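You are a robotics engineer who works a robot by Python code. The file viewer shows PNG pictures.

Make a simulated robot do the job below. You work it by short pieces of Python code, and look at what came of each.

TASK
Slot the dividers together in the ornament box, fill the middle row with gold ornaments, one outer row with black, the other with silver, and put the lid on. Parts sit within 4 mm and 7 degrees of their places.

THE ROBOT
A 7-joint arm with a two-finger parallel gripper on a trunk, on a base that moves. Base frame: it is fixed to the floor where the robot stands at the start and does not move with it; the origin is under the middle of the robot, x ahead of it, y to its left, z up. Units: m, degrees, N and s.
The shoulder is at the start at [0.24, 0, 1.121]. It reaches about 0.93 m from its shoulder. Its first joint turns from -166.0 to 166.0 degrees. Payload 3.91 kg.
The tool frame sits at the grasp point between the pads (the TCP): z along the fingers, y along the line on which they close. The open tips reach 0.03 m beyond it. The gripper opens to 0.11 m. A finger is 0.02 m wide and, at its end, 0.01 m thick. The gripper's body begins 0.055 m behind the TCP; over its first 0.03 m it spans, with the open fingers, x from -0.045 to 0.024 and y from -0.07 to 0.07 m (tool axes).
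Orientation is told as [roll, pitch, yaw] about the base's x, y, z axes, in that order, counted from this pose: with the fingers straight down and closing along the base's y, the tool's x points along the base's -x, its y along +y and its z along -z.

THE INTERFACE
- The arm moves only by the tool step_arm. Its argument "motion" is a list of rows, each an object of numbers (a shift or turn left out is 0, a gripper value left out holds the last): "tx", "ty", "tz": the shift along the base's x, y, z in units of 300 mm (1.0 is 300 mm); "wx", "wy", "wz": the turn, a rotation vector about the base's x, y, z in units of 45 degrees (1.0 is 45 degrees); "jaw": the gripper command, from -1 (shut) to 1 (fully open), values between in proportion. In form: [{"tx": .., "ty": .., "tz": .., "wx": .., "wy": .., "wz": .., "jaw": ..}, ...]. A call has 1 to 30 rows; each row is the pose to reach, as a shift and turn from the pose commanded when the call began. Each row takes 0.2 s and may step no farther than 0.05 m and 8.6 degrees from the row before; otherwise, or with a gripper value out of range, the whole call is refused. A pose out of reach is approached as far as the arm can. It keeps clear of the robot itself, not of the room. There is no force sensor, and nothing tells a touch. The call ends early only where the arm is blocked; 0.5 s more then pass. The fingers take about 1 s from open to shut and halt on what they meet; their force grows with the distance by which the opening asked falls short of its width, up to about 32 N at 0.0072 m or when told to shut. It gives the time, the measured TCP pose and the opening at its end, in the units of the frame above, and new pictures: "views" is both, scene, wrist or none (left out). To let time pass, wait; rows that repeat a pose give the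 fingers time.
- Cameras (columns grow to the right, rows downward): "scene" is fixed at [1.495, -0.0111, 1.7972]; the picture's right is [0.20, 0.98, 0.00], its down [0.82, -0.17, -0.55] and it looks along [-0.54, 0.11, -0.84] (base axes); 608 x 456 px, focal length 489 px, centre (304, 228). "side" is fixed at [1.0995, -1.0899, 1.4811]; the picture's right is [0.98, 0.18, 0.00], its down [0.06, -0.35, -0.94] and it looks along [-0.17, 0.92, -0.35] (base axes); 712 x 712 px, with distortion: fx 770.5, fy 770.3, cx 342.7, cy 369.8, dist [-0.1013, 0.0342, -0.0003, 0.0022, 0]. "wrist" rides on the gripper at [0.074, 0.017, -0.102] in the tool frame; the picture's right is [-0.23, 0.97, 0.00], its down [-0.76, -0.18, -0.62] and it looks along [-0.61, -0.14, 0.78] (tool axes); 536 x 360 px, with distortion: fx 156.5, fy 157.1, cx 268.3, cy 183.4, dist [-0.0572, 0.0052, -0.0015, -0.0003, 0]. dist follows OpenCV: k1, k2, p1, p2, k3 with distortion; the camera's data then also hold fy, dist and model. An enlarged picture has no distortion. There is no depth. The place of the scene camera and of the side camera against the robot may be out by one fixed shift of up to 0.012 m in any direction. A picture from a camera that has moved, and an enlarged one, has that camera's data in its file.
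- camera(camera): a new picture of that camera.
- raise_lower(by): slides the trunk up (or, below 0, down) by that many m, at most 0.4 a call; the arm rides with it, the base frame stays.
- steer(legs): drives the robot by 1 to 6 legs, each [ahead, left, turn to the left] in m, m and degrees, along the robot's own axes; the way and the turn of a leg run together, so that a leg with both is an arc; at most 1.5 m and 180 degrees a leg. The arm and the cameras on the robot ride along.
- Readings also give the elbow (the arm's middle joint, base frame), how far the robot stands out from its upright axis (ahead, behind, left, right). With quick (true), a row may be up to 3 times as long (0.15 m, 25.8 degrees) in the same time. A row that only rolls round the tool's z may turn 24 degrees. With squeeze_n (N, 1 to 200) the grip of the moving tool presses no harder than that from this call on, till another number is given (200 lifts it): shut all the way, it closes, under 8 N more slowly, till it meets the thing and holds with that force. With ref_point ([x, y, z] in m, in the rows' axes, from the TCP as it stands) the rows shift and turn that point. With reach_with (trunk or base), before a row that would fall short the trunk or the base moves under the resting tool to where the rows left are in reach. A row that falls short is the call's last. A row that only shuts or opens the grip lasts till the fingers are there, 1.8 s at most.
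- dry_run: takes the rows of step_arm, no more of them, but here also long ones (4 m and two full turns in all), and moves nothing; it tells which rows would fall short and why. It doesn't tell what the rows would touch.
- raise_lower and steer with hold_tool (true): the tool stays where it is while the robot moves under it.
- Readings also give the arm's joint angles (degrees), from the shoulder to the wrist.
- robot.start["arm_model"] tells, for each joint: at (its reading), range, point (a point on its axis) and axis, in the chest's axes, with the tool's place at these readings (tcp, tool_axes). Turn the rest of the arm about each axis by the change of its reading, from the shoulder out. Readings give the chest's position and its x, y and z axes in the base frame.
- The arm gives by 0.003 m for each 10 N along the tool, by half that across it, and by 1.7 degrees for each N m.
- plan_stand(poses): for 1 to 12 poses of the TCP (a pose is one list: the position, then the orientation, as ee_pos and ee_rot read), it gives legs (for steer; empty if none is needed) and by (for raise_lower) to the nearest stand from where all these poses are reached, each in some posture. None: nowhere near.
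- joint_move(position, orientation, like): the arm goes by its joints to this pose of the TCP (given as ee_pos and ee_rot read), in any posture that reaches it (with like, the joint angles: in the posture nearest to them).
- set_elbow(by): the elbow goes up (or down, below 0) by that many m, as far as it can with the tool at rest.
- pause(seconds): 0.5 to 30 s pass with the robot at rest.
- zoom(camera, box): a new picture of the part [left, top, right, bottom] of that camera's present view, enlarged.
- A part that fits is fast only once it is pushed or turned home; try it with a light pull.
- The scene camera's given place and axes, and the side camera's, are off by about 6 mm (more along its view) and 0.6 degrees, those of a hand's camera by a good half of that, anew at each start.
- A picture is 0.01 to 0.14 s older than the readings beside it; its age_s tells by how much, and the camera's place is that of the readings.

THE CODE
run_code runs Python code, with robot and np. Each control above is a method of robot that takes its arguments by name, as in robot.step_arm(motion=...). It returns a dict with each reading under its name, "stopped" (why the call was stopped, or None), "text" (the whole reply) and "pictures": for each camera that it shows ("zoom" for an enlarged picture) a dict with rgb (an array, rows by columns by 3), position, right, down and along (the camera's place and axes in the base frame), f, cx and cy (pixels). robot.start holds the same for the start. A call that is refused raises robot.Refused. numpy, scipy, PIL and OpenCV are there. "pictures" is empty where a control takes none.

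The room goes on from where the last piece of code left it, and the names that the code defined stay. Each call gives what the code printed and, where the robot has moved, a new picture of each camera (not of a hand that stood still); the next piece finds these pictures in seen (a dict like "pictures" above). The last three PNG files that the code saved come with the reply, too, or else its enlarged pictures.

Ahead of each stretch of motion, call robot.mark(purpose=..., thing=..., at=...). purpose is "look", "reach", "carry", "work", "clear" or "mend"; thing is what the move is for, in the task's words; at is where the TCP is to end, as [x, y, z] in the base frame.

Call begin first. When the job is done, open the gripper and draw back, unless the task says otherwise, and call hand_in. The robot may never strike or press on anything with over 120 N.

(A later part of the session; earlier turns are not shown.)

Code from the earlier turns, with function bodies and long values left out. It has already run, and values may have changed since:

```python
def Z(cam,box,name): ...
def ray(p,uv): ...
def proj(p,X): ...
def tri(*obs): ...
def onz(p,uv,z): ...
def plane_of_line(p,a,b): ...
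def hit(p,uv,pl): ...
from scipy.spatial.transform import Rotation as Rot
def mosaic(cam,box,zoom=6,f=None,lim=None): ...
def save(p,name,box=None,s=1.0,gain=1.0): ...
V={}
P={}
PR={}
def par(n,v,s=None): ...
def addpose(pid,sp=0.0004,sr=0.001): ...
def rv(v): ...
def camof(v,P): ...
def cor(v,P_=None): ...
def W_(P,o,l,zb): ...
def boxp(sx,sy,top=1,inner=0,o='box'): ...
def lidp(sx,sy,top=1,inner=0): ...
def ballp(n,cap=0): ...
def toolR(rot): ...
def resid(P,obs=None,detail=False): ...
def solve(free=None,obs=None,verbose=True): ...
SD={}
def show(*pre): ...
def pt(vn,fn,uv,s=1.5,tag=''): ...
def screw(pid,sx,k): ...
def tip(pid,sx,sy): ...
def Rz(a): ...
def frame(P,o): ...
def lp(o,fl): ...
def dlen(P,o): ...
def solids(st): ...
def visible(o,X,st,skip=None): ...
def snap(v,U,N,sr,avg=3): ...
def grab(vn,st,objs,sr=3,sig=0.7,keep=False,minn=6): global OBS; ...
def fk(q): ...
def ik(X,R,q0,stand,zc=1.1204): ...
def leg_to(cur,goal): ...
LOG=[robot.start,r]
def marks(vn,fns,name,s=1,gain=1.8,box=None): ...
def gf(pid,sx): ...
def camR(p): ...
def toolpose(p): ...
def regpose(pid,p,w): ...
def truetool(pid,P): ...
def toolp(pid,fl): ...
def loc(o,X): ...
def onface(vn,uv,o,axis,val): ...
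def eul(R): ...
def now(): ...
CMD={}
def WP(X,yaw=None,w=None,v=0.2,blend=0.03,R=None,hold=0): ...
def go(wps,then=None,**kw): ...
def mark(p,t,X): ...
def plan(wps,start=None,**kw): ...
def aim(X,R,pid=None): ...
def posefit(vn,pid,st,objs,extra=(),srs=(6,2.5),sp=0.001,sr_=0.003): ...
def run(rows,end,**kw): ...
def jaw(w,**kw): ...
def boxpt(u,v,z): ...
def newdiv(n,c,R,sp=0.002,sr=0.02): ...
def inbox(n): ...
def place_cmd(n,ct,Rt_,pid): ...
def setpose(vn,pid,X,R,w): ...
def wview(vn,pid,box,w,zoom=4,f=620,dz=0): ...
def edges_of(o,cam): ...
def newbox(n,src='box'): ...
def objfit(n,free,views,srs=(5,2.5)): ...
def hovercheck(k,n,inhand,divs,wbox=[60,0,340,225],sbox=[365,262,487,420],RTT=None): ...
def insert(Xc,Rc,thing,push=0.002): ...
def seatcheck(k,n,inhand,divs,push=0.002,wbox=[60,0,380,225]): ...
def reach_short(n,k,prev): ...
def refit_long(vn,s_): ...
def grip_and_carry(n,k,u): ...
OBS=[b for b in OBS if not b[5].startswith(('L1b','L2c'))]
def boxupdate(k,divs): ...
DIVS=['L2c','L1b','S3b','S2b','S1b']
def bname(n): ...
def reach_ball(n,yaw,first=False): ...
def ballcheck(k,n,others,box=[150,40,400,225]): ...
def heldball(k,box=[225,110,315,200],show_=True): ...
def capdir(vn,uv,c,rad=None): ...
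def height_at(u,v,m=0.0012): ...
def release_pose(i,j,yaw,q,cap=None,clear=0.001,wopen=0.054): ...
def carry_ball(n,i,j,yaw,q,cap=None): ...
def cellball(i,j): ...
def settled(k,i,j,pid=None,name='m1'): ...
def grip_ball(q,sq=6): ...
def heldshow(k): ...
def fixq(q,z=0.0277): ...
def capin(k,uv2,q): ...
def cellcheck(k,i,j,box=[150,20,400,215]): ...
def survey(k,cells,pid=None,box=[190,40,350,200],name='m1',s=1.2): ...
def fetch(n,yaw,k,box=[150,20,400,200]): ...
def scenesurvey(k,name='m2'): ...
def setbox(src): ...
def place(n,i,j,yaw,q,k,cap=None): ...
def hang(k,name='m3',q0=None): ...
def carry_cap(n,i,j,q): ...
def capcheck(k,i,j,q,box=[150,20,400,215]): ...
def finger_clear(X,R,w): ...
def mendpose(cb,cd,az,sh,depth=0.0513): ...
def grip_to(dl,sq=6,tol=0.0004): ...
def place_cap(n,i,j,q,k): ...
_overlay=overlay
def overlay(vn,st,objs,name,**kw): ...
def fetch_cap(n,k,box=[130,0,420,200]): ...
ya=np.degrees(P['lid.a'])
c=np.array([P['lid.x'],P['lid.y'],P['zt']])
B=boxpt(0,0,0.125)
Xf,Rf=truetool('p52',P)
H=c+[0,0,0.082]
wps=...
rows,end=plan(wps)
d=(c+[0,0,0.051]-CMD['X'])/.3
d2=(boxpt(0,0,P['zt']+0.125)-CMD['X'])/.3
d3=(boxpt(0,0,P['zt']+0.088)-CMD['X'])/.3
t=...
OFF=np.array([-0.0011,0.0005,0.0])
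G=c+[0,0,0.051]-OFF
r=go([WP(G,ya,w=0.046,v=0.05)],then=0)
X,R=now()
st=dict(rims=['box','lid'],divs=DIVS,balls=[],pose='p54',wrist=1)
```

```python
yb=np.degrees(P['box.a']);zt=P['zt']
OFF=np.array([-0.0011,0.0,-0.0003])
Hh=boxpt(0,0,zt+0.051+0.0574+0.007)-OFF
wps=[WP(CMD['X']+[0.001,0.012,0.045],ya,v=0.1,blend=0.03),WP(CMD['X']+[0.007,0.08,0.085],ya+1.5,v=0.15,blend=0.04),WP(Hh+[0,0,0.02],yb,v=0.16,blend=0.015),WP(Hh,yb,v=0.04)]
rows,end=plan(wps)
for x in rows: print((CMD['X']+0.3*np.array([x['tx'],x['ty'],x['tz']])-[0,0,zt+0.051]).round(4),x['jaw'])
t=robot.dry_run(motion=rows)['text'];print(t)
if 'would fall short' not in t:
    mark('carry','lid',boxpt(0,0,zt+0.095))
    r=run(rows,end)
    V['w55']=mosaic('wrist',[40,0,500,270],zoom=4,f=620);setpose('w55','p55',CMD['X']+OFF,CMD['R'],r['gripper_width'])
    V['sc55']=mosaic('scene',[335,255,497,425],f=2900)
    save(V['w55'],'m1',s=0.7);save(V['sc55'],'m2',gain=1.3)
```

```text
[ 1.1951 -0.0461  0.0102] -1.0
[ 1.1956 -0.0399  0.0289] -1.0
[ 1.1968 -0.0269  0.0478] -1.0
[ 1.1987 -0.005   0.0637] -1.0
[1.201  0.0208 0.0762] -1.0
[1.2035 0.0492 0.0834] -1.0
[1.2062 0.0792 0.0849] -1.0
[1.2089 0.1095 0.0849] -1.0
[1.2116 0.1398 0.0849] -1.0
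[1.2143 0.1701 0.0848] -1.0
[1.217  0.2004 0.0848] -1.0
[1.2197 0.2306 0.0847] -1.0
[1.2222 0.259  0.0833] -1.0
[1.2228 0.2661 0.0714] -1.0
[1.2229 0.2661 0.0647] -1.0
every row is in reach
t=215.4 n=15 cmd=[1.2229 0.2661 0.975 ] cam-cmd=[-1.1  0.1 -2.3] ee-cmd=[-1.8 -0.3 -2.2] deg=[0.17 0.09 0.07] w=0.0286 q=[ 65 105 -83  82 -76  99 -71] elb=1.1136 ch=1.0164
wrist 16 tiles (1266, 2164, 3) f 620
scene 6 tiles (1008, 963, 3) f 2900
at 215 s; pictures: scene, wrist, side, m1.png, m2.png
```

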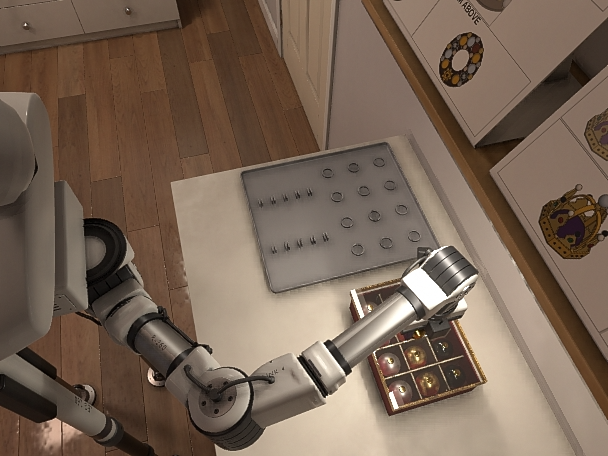

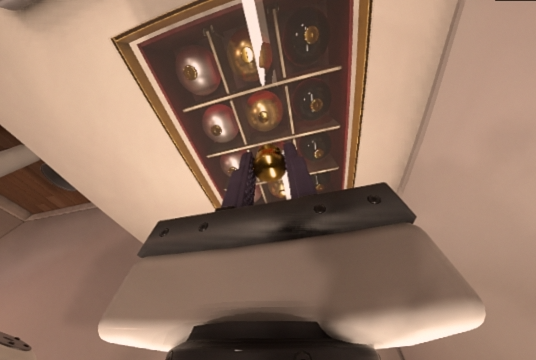

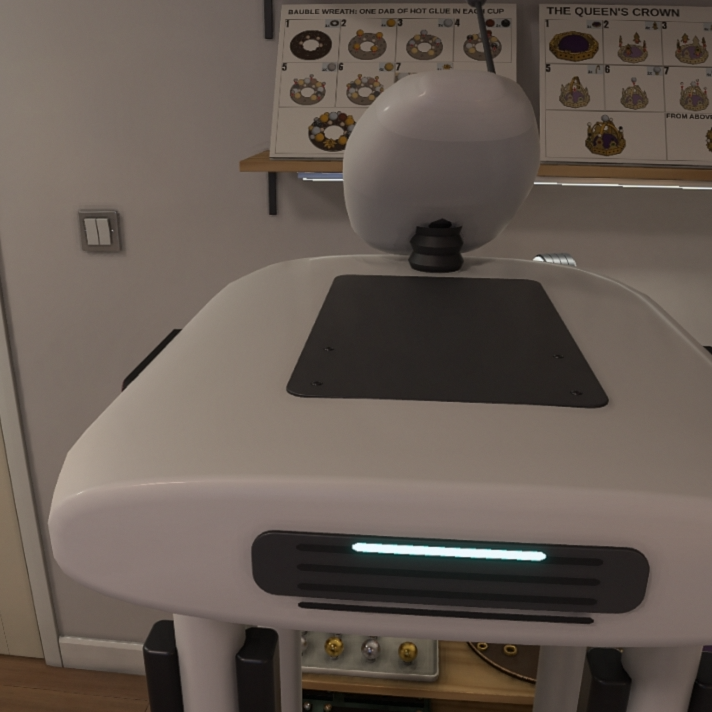

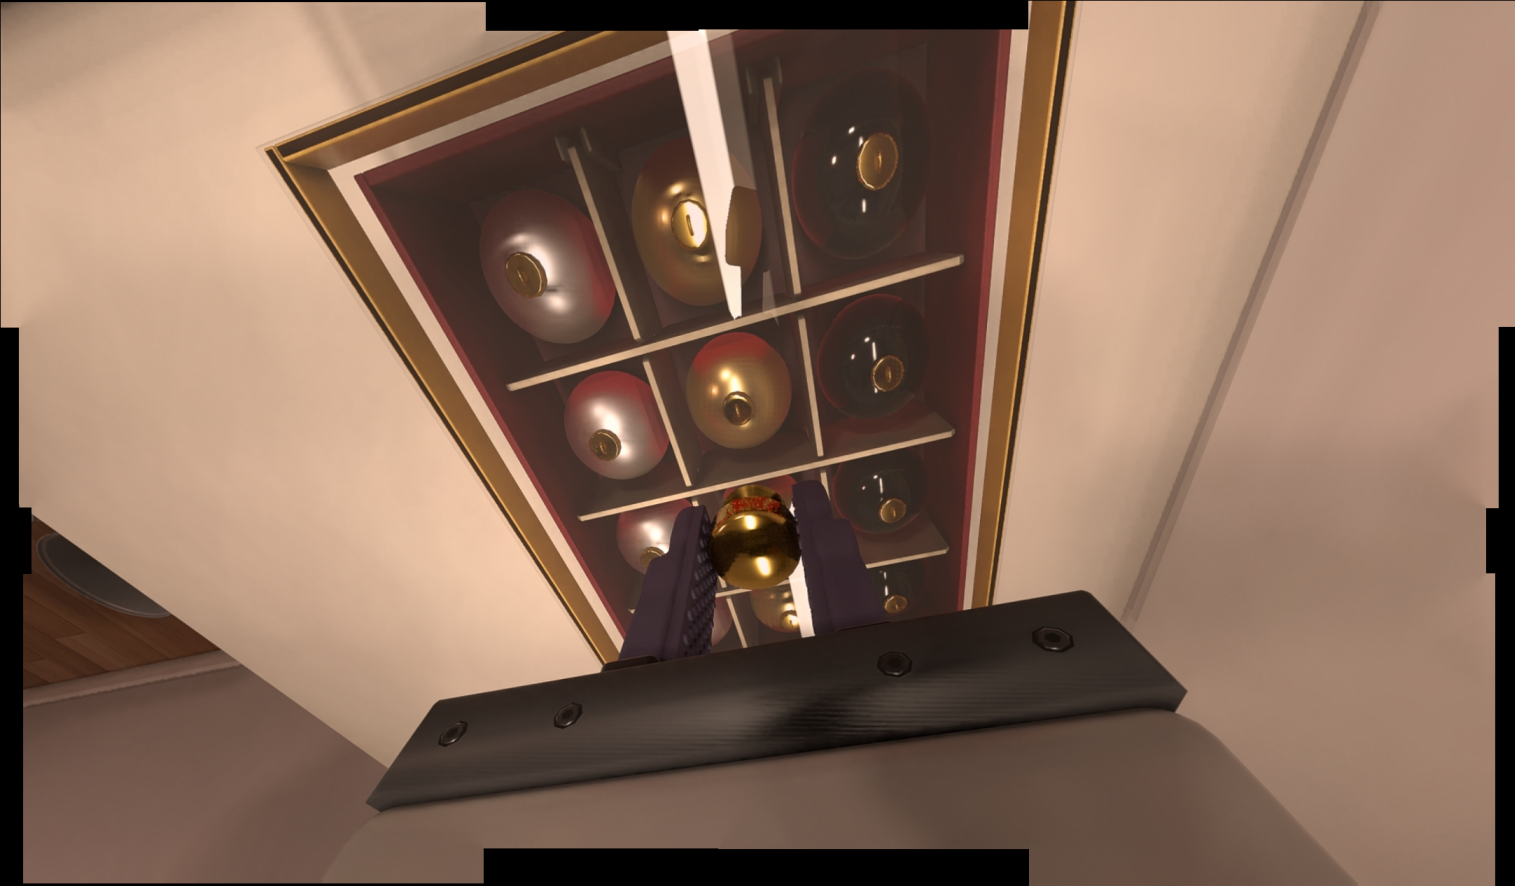

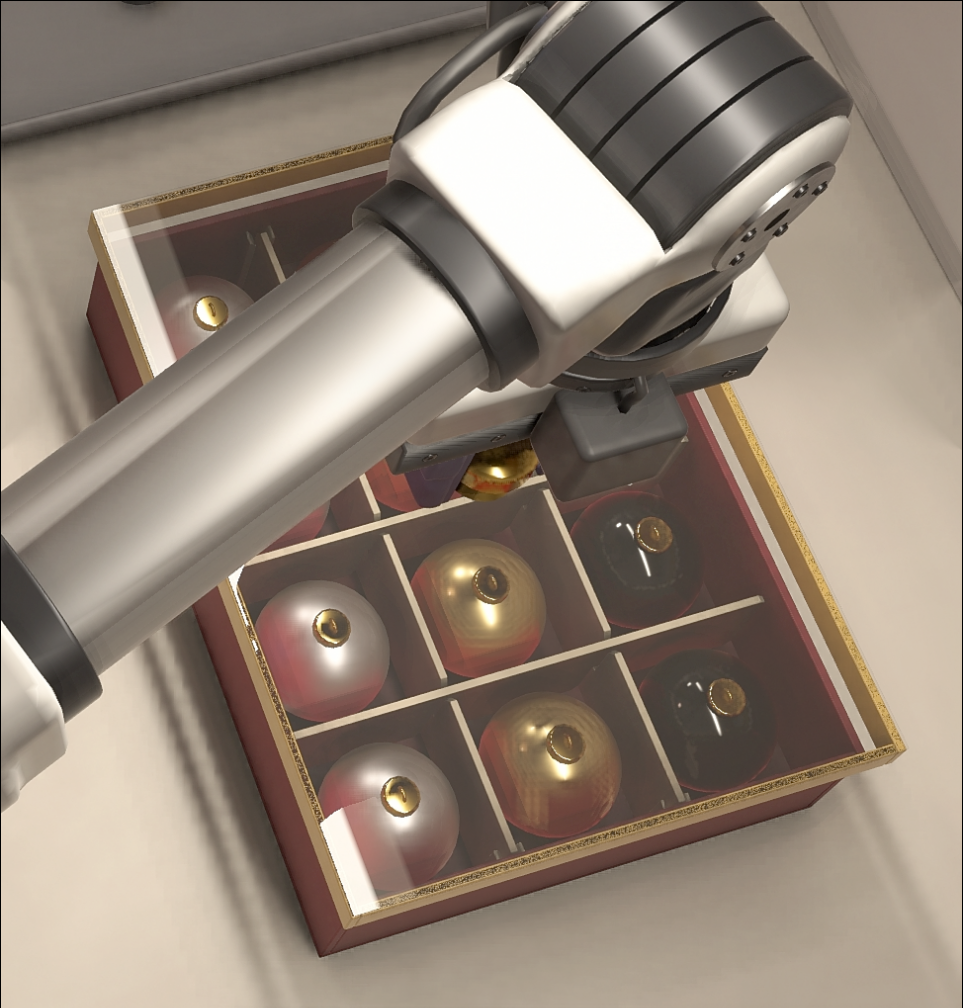

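```python
fr=newdiv('lh',boxpt(0,0,zt+0.0635),Rz(P['box.a']),0.003,0.02)
stw=dict(rims=['box','lh'],divs=DIVS,balls=[],pose='p55',wrist=1);sts=dict(rims=['box','lh'],divs=DIVS,balls=[])
posefit('w55','p55',stw,['box']+DIVS,srs=(8,4,2.5))
_overlay('w55',stw,['box','lh']+DIVS,'m1',s=0.8,box=[300,0,1700,1000]);_overlay('sc55',sts,['box','lh'],'m2',s=1.2)
```

```text
p55 fit n 34 rms 0.99 X [1.222  0.2657 0.9723] rot [0.07 0.06 5.11] err vs cmd [-0.8 -0.5 -2.7] [0.07 0.07 0.04]
p55.t0=0.37±0.23  p55.r0=0.07±0.10  p55.t1=-0.65±0.34  p55.r1=0.07±0.07  p55.t2=-2.30±0.12  p55.r2=0.04±0.03
at 215 s; pictures: m1.png, m2.png
```

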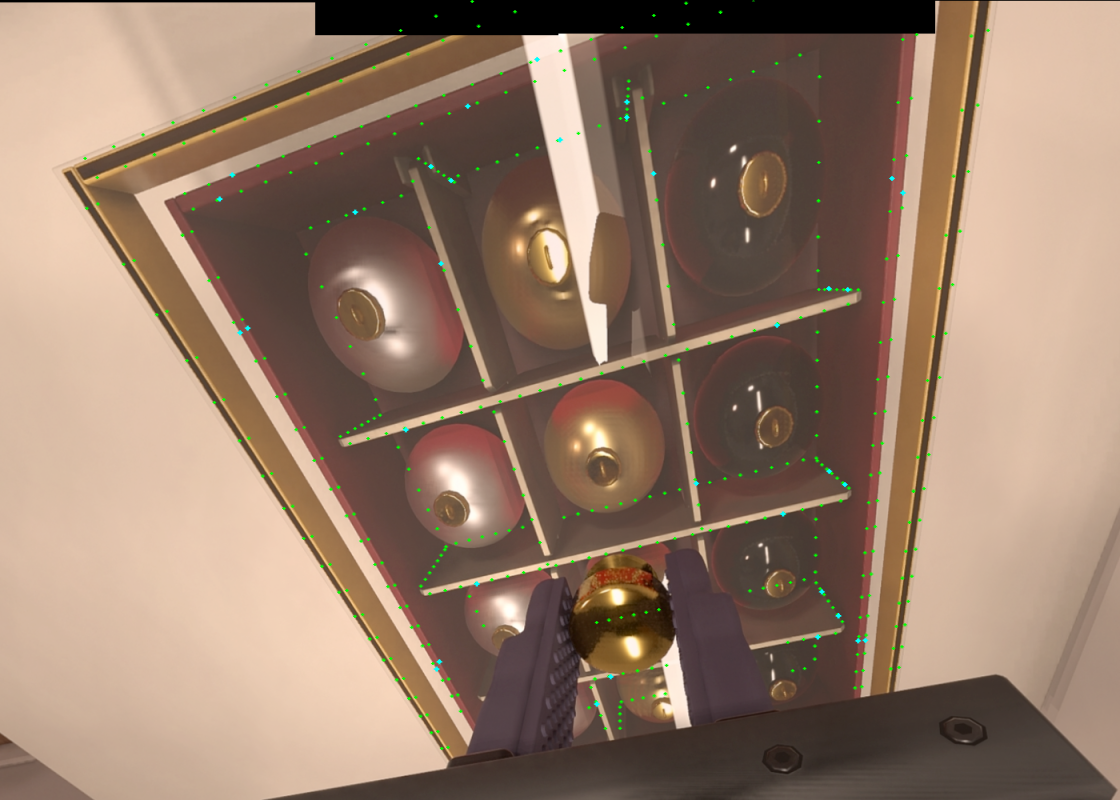

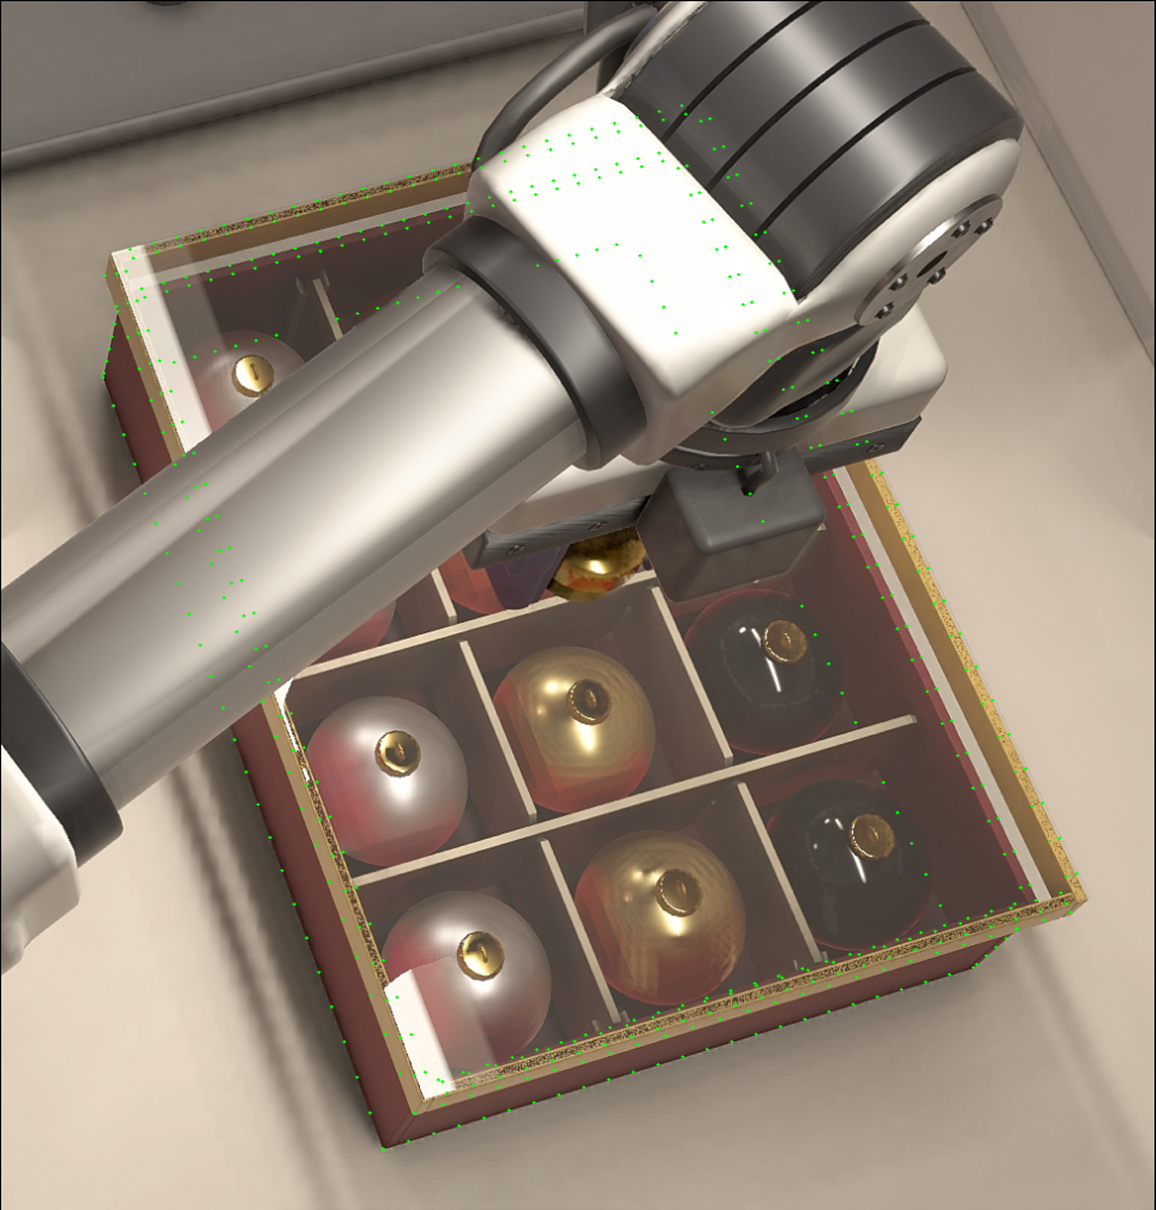

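```python
_edges_of2=edges_of
def edges_of(o,cam):
    E=_edges_of2(o,cam)
    if o[0]=='l':
        c,R=frame(P,o);lc=(cam-c)@R
        for s in(-1,1):
            if s*lc[1]<P['lW']-0.03: E.append((lp(o,lambda P,s=s:(-P['lL']+.008,s*(P['lW']-P['lt']),0)),lp(o,lambda P,s=s:(P['lL']-.008,s*(P['lW']-P['lt']),0)),f'{o}:lowy{s}'))
            if s*lc[0]<P['lL']-0.03: E.append((lp(o,lambda P,s=s:(s*(P['lL']-P['lt']),-P['lW']+.008,0)),lp(o,lambda P,s=s:(s*(P['lL']-P['lt']),P['lW']-.008,0)),f'{o}:lowx{s}'))
    return E
P['lh.z']=zt+0.062
objfit('lh',fr,[('w55',stw),('sc55',sts)],srs=(7,4,2.5));show('lh.')
for b in OBS:
    if b[5].startswith('lh:'): print(b[1],b[5],resid(P,[b]).round(1))
def lidrep(n):
    c,R=frame(P,n);print(n,'centre in box',(loc('box',c)*1e3).round(2),'yaw diff',np.degrees(P[n+'.a']-P['box.a']).round(2),'tilt',np.degrees([P[n+'.rx'],P[n+'.ry']]).round(2))
    for sx in(-1,1):
        for sy in(-1,1):
            q=loc('box',c+R@[sx*(P['lL']-P['lt']),sy*(P['lW']-P['lt']),0])
            print('  corner',sx,sy,'gap x,y',(np.array([abs(q[0])-P['bL'],abs(q[1])-P['bW']])*1e3).round(2),'over rim',((q[2]-P['bH'])*1e3).round(2))
lidrep('lh')
_overlay('w55',stw,['box','lh'],'m1',s=2,box=[330,40,930,560]);_overlay('w55',stw,['box','lh'],'m3',s=1.3,box=[1250,0,1650,900]);_overlay('sc55',sts,['box','lh'],'m2',s=2,box=[230,600,940,980])
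```

```text
lh edges 21 rms 1.65
lh.x=1222.25±0.05  lh.y=265.85±0.07  lh.z=923.10±0.11  lh.rx=-0.08±0.09  lh.ry=-0.18±0.07  lh.a=5.05±0.03
w55 lh:topy-1i0 [-1.4 -1.4]
w55 lh:topx-1i0 [4.1 4.2]
w55 lh:topy1i0 [1.7 2.2]
w55 lh:topy-1i1 [3.7 2.8]
w55 lh:topx-1i1 [-0.8  0.2]
w55 lh:topy1i1 [-0.  -3.4]
w55 lh:lowy-1 [ 0.2 -0.3]
w55 lh:lowx-1 [-1.8 -1.4]
w55 lh:lowy1 [-1.2  0.3]
sc55 lh:topy-1i0 [-3.5 -1.2]
sc55 lh:topx-1i0 [-0.1  0.1]
sc55 lh:topy1i0 [-0.4  0.3]
sc55 lh:topx1i0 [-2.2 -1.5]
sc55 lh:topy-1i1 [-0.3  1.1]
sc55 lh:topx-1i1 [-0.3 -0.4]
sc55 lh:topy1i1 [-0.1  0.6]
sc55 lh:topx1i1 [0.4 0.7]
sc55 lh:boty-1 [0.2 1. ]
sc55 lh:botx1 [0.7 0.9]
sc55 lh:lowx-1 [-0.8 -0.9]
sc55 lh:lowy1 [-0.7  0.1]
lh centre in box [ 0.47 -0.33 63.76] yaw diff -0.02 tilt [-0.08 -0.18]
  corner -1 -1 gap x,y [0.77 1.54] over rim 6.17
  corner -1 1 gap x,y [0.7  0.97] over rim 5.93
  corner 1 -1 gap x,y [1.65 1.64] over rim 6.86
  corner 1 1 gap x,y [1.72 0.87] over rim 6.63
at 215 s; pictures: m1.png, m3.png, m2.png
```

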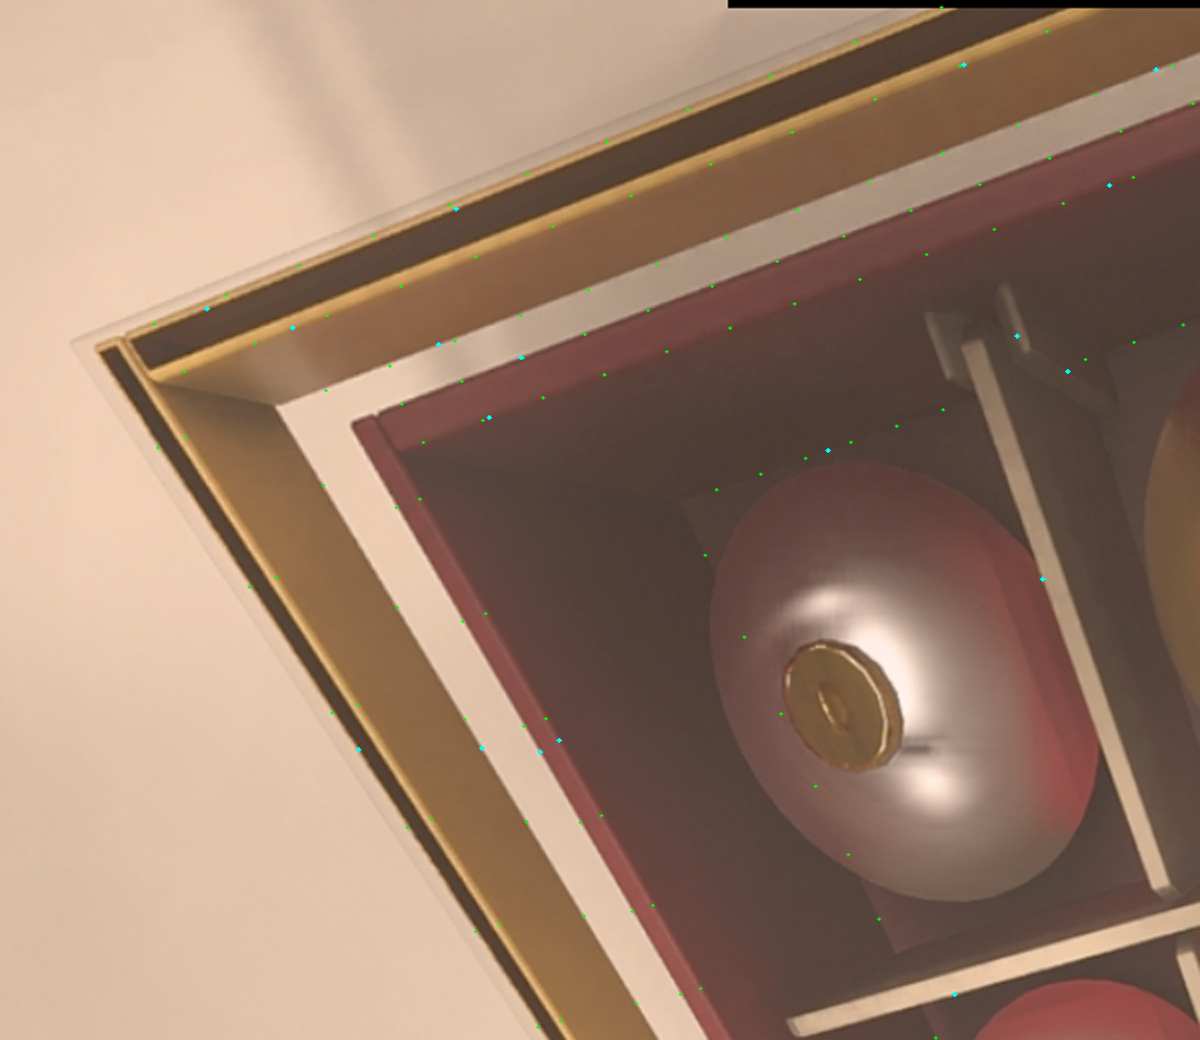

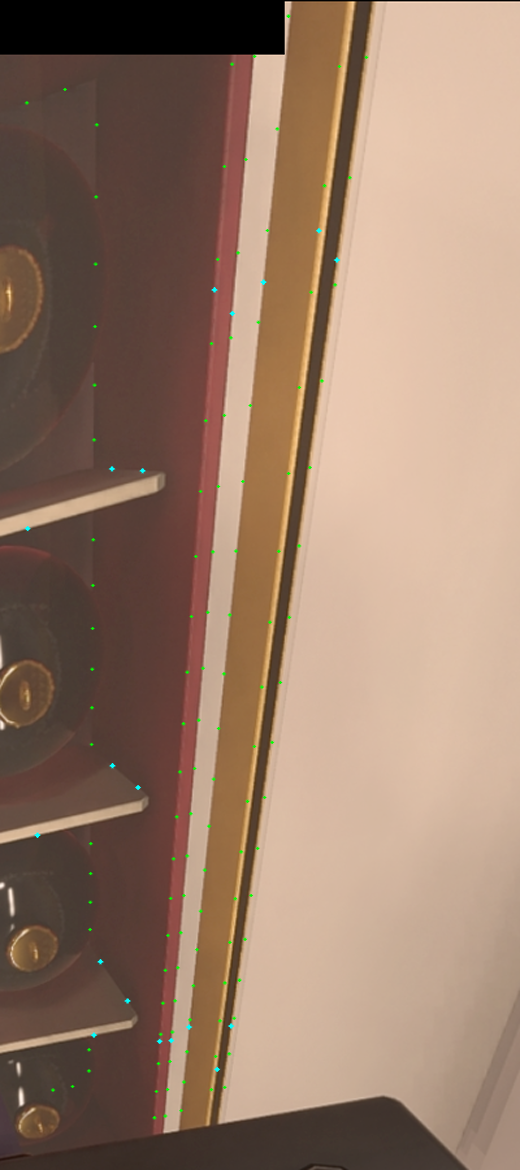

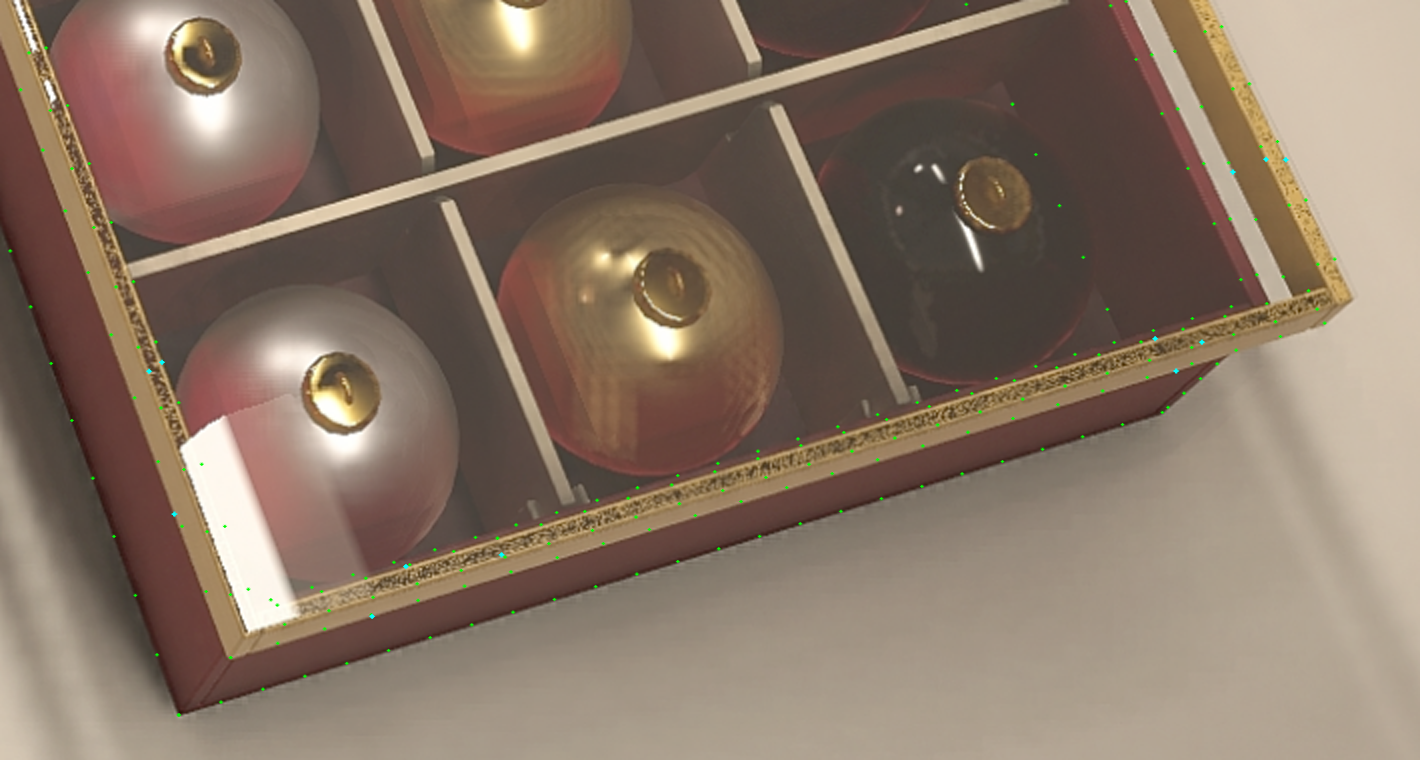

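```python
P0=dict(P)
for k,s in(('lL',0.001),('lW',0.001),('lt',0.0005),('lH',0.001)): PR[k]=(P[k],s)
keep=lambda b: not(b[1]=='w55' and b[5].startswith('lh:top') and b[5].endswith('i1'))
ob=[b for b in OBS if b[1] in('w55','sc55') and keep(b)]
grab('sc55',sts,['box'],2.5)
print([(b[5],resid(P,[b]).round(1)) for b in OBS if b[1]=='sc55' and b[5].startswith('box')])
solve(fr+['lL','lW','lH']+[f'p55.{a}{i}' for a in 'tr' for i in range(3)],ob)
print({k:round(P[k]*1e3,2) for k in('lL','lW','lt','lH')},{k:round(SD[k]*1e3,2) for k in('lL','lW','lH','lh.x','lh.y','lh.z')})
lidrep('lh');print(truetool('p55',P)[0])
for b in ob:
    if b[5].startswith('lh:'): print(b[1],b[5],resid(P,[b]).round(1),end='; ')
```

```text
[('box:topx-1i0', array([-0.4, -0.1])), ('box:topy1i0', array([-0.2, -0. ])), ('box:topx-1i1', array([-0.5, -0.4])), ('box:topy1i1', array([ 0.3, -0. ])), ('box:boty-1', array([0.1, 0.3])), ('box:v-1-1', array([0.2, 0.2])), ('box:botx1', array([0.4, 0.6])), ('box:v11', array([0.4, 0.6]))]
cost 68.33164738889204 n 85
{'lL': np.float64(116.16), 'lW': np.float64(88.54), 'lt': np.float64(2.79), 'lH': np.float64(12.75)} {'lL': np.float64(0.08), 'lW': np.float64(0.18), 'lH': np.float64(0.15), 'lh.x': np.float64(0.11), 'lh.y': np.float64(0.15), 'lh.z': np.float64(0.44)}
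lh centre in box [ 0.45 -0.3  64.22] yaw diff -0.02 tilt [ 0.01 -0.06]
  corner -1 -1 gap x,y [0.67 1.37] over rim 6.73
  corner -1 1 gap x,y [0.62 0.84] over rim 6.75
  corner 1 -1 gap x,y [1.52 1.45] over rim 6.95
  corner 1 1 gap x,y [1.58 0.76] over rim 6.98
[1.222  0.2658 0.9724]
w55 lh:topy-1i0 [0.2 0.6]; w55 lh:topx-1i0 [1.2 1.6]; w55 lh:topy1i0 [0.5 0.7]; w55 lh:lowy-1 [-0.6  0. ]; w55 lh:lowx-1 [-1.7 -0.5]; w55 lh:lowy1 [0.1 0.4]; sc55 lh:topy-1i0 [-3.  -0.9]; sc55 lh:topx-1i0 [-0.6 -0.2]; sc55 lh:topy1i0 [-1.  -0.7]; sc55 lh:topx1i0 [-2.1 -1.2]; sc55 lh:topy-1i1 [0.3 1.3]; sc55 lh:topx-1i1 [-0.9 -0.8]; sc55 lh:topy1i1 [-0.7 -0.4]; sc55 lh:topx1i1 [0.5 1. ]; sc55 lh:boty-1 [0.8 1.6]; sc55 lh:botx1 [1.1 1.4]; sc55 lh:lowx-1 [-0.3 -0.1]; sc55 lh:lowy1 [-0.1  0.3];
at 215 s; pictures: none, as the robot has not moved
```

```python
cl,Rl=frame(P,'lh');T=CMD['X']+np.r_[(boxpt(0,0,0)-cl)[:2],-0.0088]
mark('carry','lid',T)
r=go([WP(T,yb,v=0.015)])
OFF=truetool('p55',P)[0]-LOG and OFF if False else np.array([-0.0008,-0.0004,-0.0025])
V['w56']=mosaic('wrist',[40,0,500,270],zoom=4,f=620);setpose('w56','p56',CMD['X']+OFF,CMD['R'],r['gripper_width'])
V['sc56']=mosaic('scene',[335,255,497,425],f=2900)
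fr=newdiv('li',boxpt(0,0,zt+0.0555),Rz(P['box.a']),0.003,0.02)
stw=dict(rims=['box','li'],divs=DIVS,balls=[],pose='p56',wrist=1);sts=dict(rims=['box','li'],divs=DIVS,balls=[])
posefit('w56','p56',stw,['box']+DIVS,srs=(6,4,2.5))
objfit('li',fr,[('w56',stw),('sc56',sts)],srs=(6,4,2.5));lidrep('li')
grab('sc56',sts,['box'],2.5)
print([(b[5],resid(P,[b]).round(1)) for b in OBS if b[1]=='sc56' and b[5].startswith('box')])
_overlay('w56',stw,['box','li'],'m1',s=0.9,box=[300,0,1700,1000]);_overlay('sc56',sts,['box','li'],'m2',s=1.2)
```

```text
t=216.3 n=3 cmd=[1.2224 0.2664 0.9662] cam-cmd=[-0.1 -0.3 -1.5] ee-cmd=[-1.3 -1.5 -1.2] deg=[0.06 0.05 0.03] w=0.0286 q=[ 65 104 -83  82 -77  98 -71] elb=1.1093 ch=1.0164
wrist 16 tiles (1266, 2164, 3) f 620
scene 6 tiles (1008, 963, 3) f 2900
p56 fit n 40 rms 0.99 X [1.2218 0.2655 0.964 ] rot [0.17 0.04 5.07] err vs cmd [-0.5 -0.9 -2.3] [ 0.16  0.05 -0.01]
p56.t0=0.36±0.21  p56.r0=0.16±0.08  p56.t1=-0.76±0.27  p56.r1=0.05±0.07  p56.t2=0.33±0.10  p56.r2=-0.01±0.03
li edges 20 rms 1.0
li centre in box [ 0.25 -0.25 55.97] yaw diff -0.1 tilt [-0.03 -0.01]
  corner -1 -1 gap x,y [0.98 1.17] over rim -1.37
  corner -1 1 gap x,y [0.7  1.04] over rim -1.47
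  corner 1 -1 gap x,y [1.21 1.54] over rim -1.31
  corner 1 1 gap x,y [1.49 0.67] over rim -1.42
[('box:topx-1i0', array([-2.2, -2.1])), ('box:topy1i0', array([-2.4, -1.7])), ('box:topy-1i1', array([1.1, 0.4])), ('box:topx-1i1', array([-0.3, -0.2])), ('box:topy1i1', array([-0.1,  0.2])), ('box:topx1i1', array([1. , 0.3])), ('box:boty-1', array([0.1, 0.3])), ('box:v-1-1', array([0.2, 0.1])), ('box:botx1', array([0.4, 0.6])), ('box:v11', array([0.4, 0.6]))]
at 216 s; pictures: scene, wrist, side, m1.png, m2.png
```

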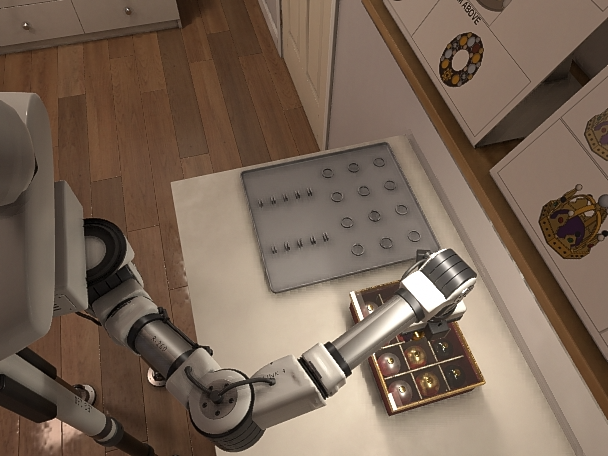

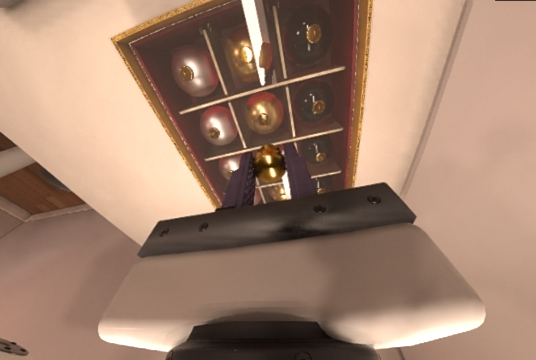

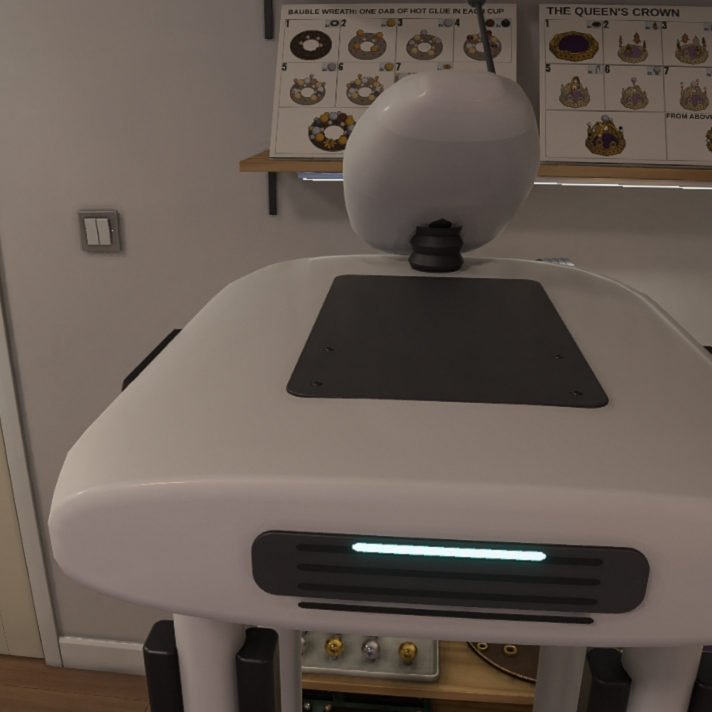

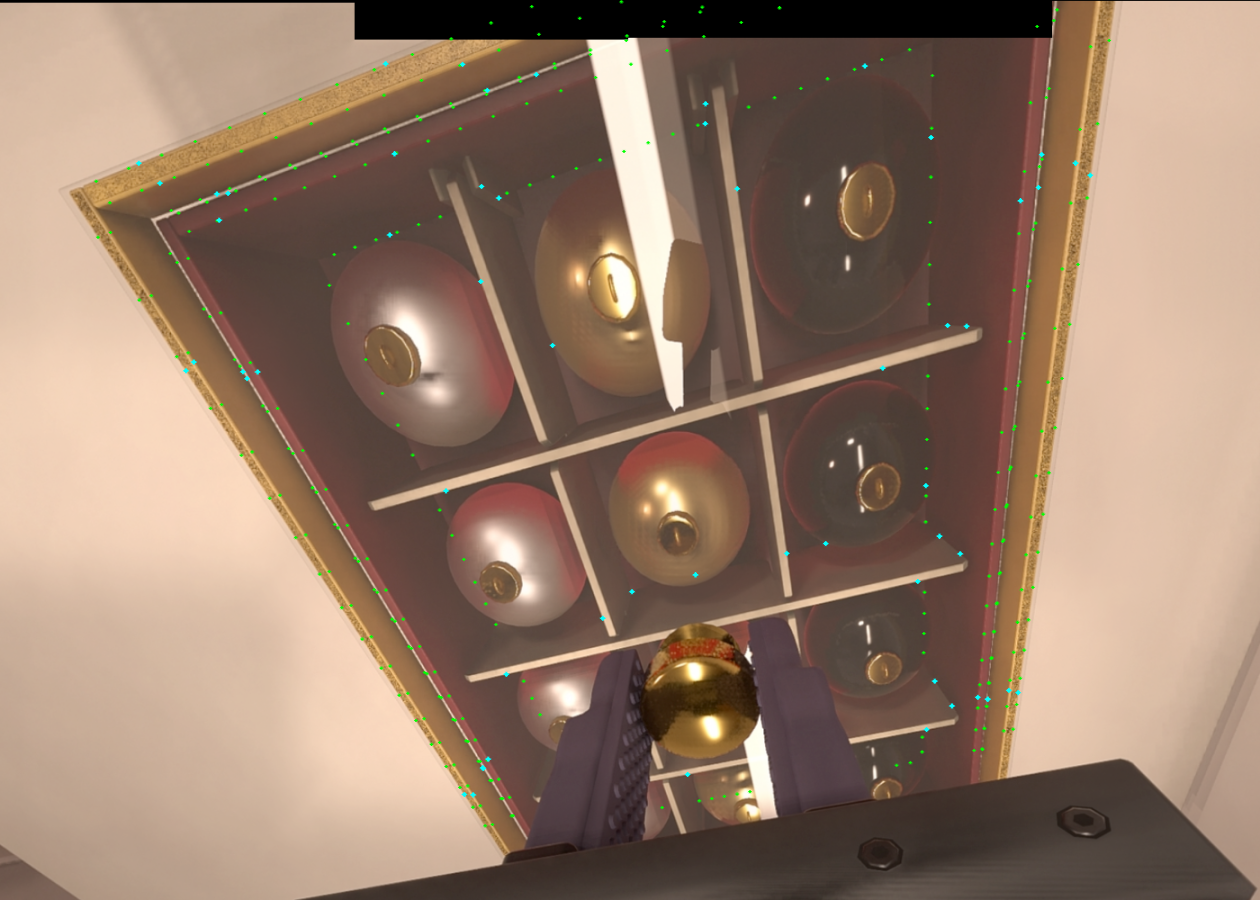

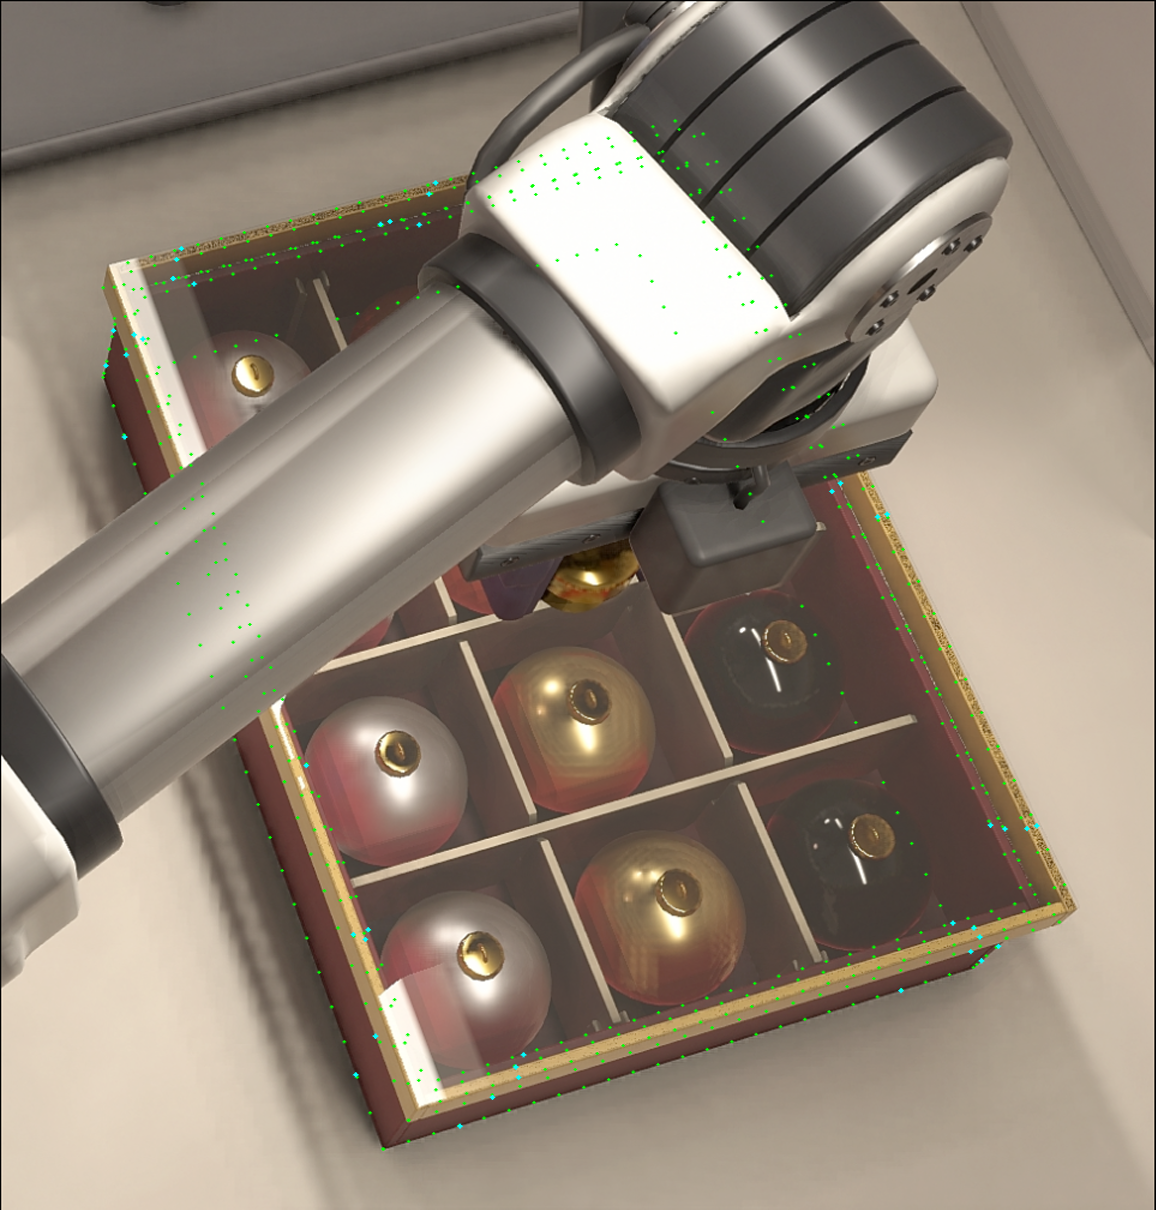

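```python
T=CMD['X']+[-0.0002,0.0003,-0.0165]
mark('work','lid',boxpt(0,0,zt+0.0935))
r=go([WP(T,yb,v=0.016)])
V['w57']=mosaic('wrist',[40,0,500,270],zoom=4,f=620);setpose('w57','p57',CMD['X']+OFF+[0,0,0.005],CMD['R'],r['gripper_width'])
V['sc57']=mosaic('scene',[335,255,497,425],f=2900)
fr=newdiv('lj',boxpt(0,0,zt+0.0445),Rz(P['box.a']),0.003,0.02)
stw=dict(rims=['box','lj'],divs=DIVS,balls=[],pose='p57',wrist=1);sts=dict(rims=['box','lj'],divs=DIVS,balls=[])
posefit('w57','p57',stw,['box']+DIVS,srs=(8,4,2.5))
objfit('lj',fr,[('w57',stw),('sc57',sts)],srs=(6,4,2.5));lidrep('lj')
grab('sc57',sts,['box'],2.5)
print([(b[5],resid(P,[b]).round(1)) for b in OBS if b[1]=='sc57' and b[5].startswith('box')])
_overlay('w57',stw,['lj'],'m1',s=0.9,box=[300,0,1700,1000]);_overlay('sc57',sts,['box','lj'],'m2',s=1.2)
```

```text
t=217.7 n=6 cmd=[1.2222 0.2667 0.9497] cam-cmd=[ 1.  -0.4  1.3] ee-cmd=[ 0.1 -1.7  3.5] deg=[0.06 0.06 0.04] w=0.0286 q=[ 66 103 -84  83 -77  97 -71] elb=1.1033 ch=1.0167
wrist 16 tiles (1266, 2164, 3) f 620
scene 6 tiles (1008, 963, 3) f 2900
p57 fit n 34 rms 1.14 X [1.222  0.2656 0.9517] rot [-0.08 -0.15  5.06] err vs cmd [-0.1 -1.1  1.9] [-0.06 -0.16 -0.02]
p57.t0=0.38±0.19  p57.r0=-0.06±0.09  p57.t1=-0.53±0.27  p57.r1=-0.16±0.06  p57.t2=-0.79±0.10  p57.r2=-0.02±0.03
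lj edges 14 rms 1.2
lj centre in box [ 0.68 -0.3  43.85] yaw diff -0.08 tilt [-0.37 -0.11]
  corner -1 -1 gap x,y [0.54 1.24] over rim -13.18
  corner -1 1 gap x,y [0.29 0.96] over rim -14.3
  corner 1 -1 gap x,y [1.66 1.56] over rim -12.74
  corner 1 1 gap x,y [1.9  0.64] over rim -13.86
[('box:topy-1i0', array([-2.2, -2.1])), ('box:topx-1i0', array([-0.2,  0.1])), ('box:topy1i0', array([-2.7, -2.6])), ('box:topx1i0', array([-2. , -1.3])), ('box:topy-1i1', array([-0.6,  3.2])), ('box:topx-1i1', array([-2.3, -1.7])), ('box:topy1i1', array([-1.8, -2.2])), ('box:topx1i1', array([3.4, 3.8])), ('box:boty-1', array([0. , 0.4])), ('box:v-1-1', array([0.4, 0.2])), ('box:botx1', array([0.6, 0.9]))]
at 218 s; pictures: scene, wrist, side, m1.png, m2.png
```

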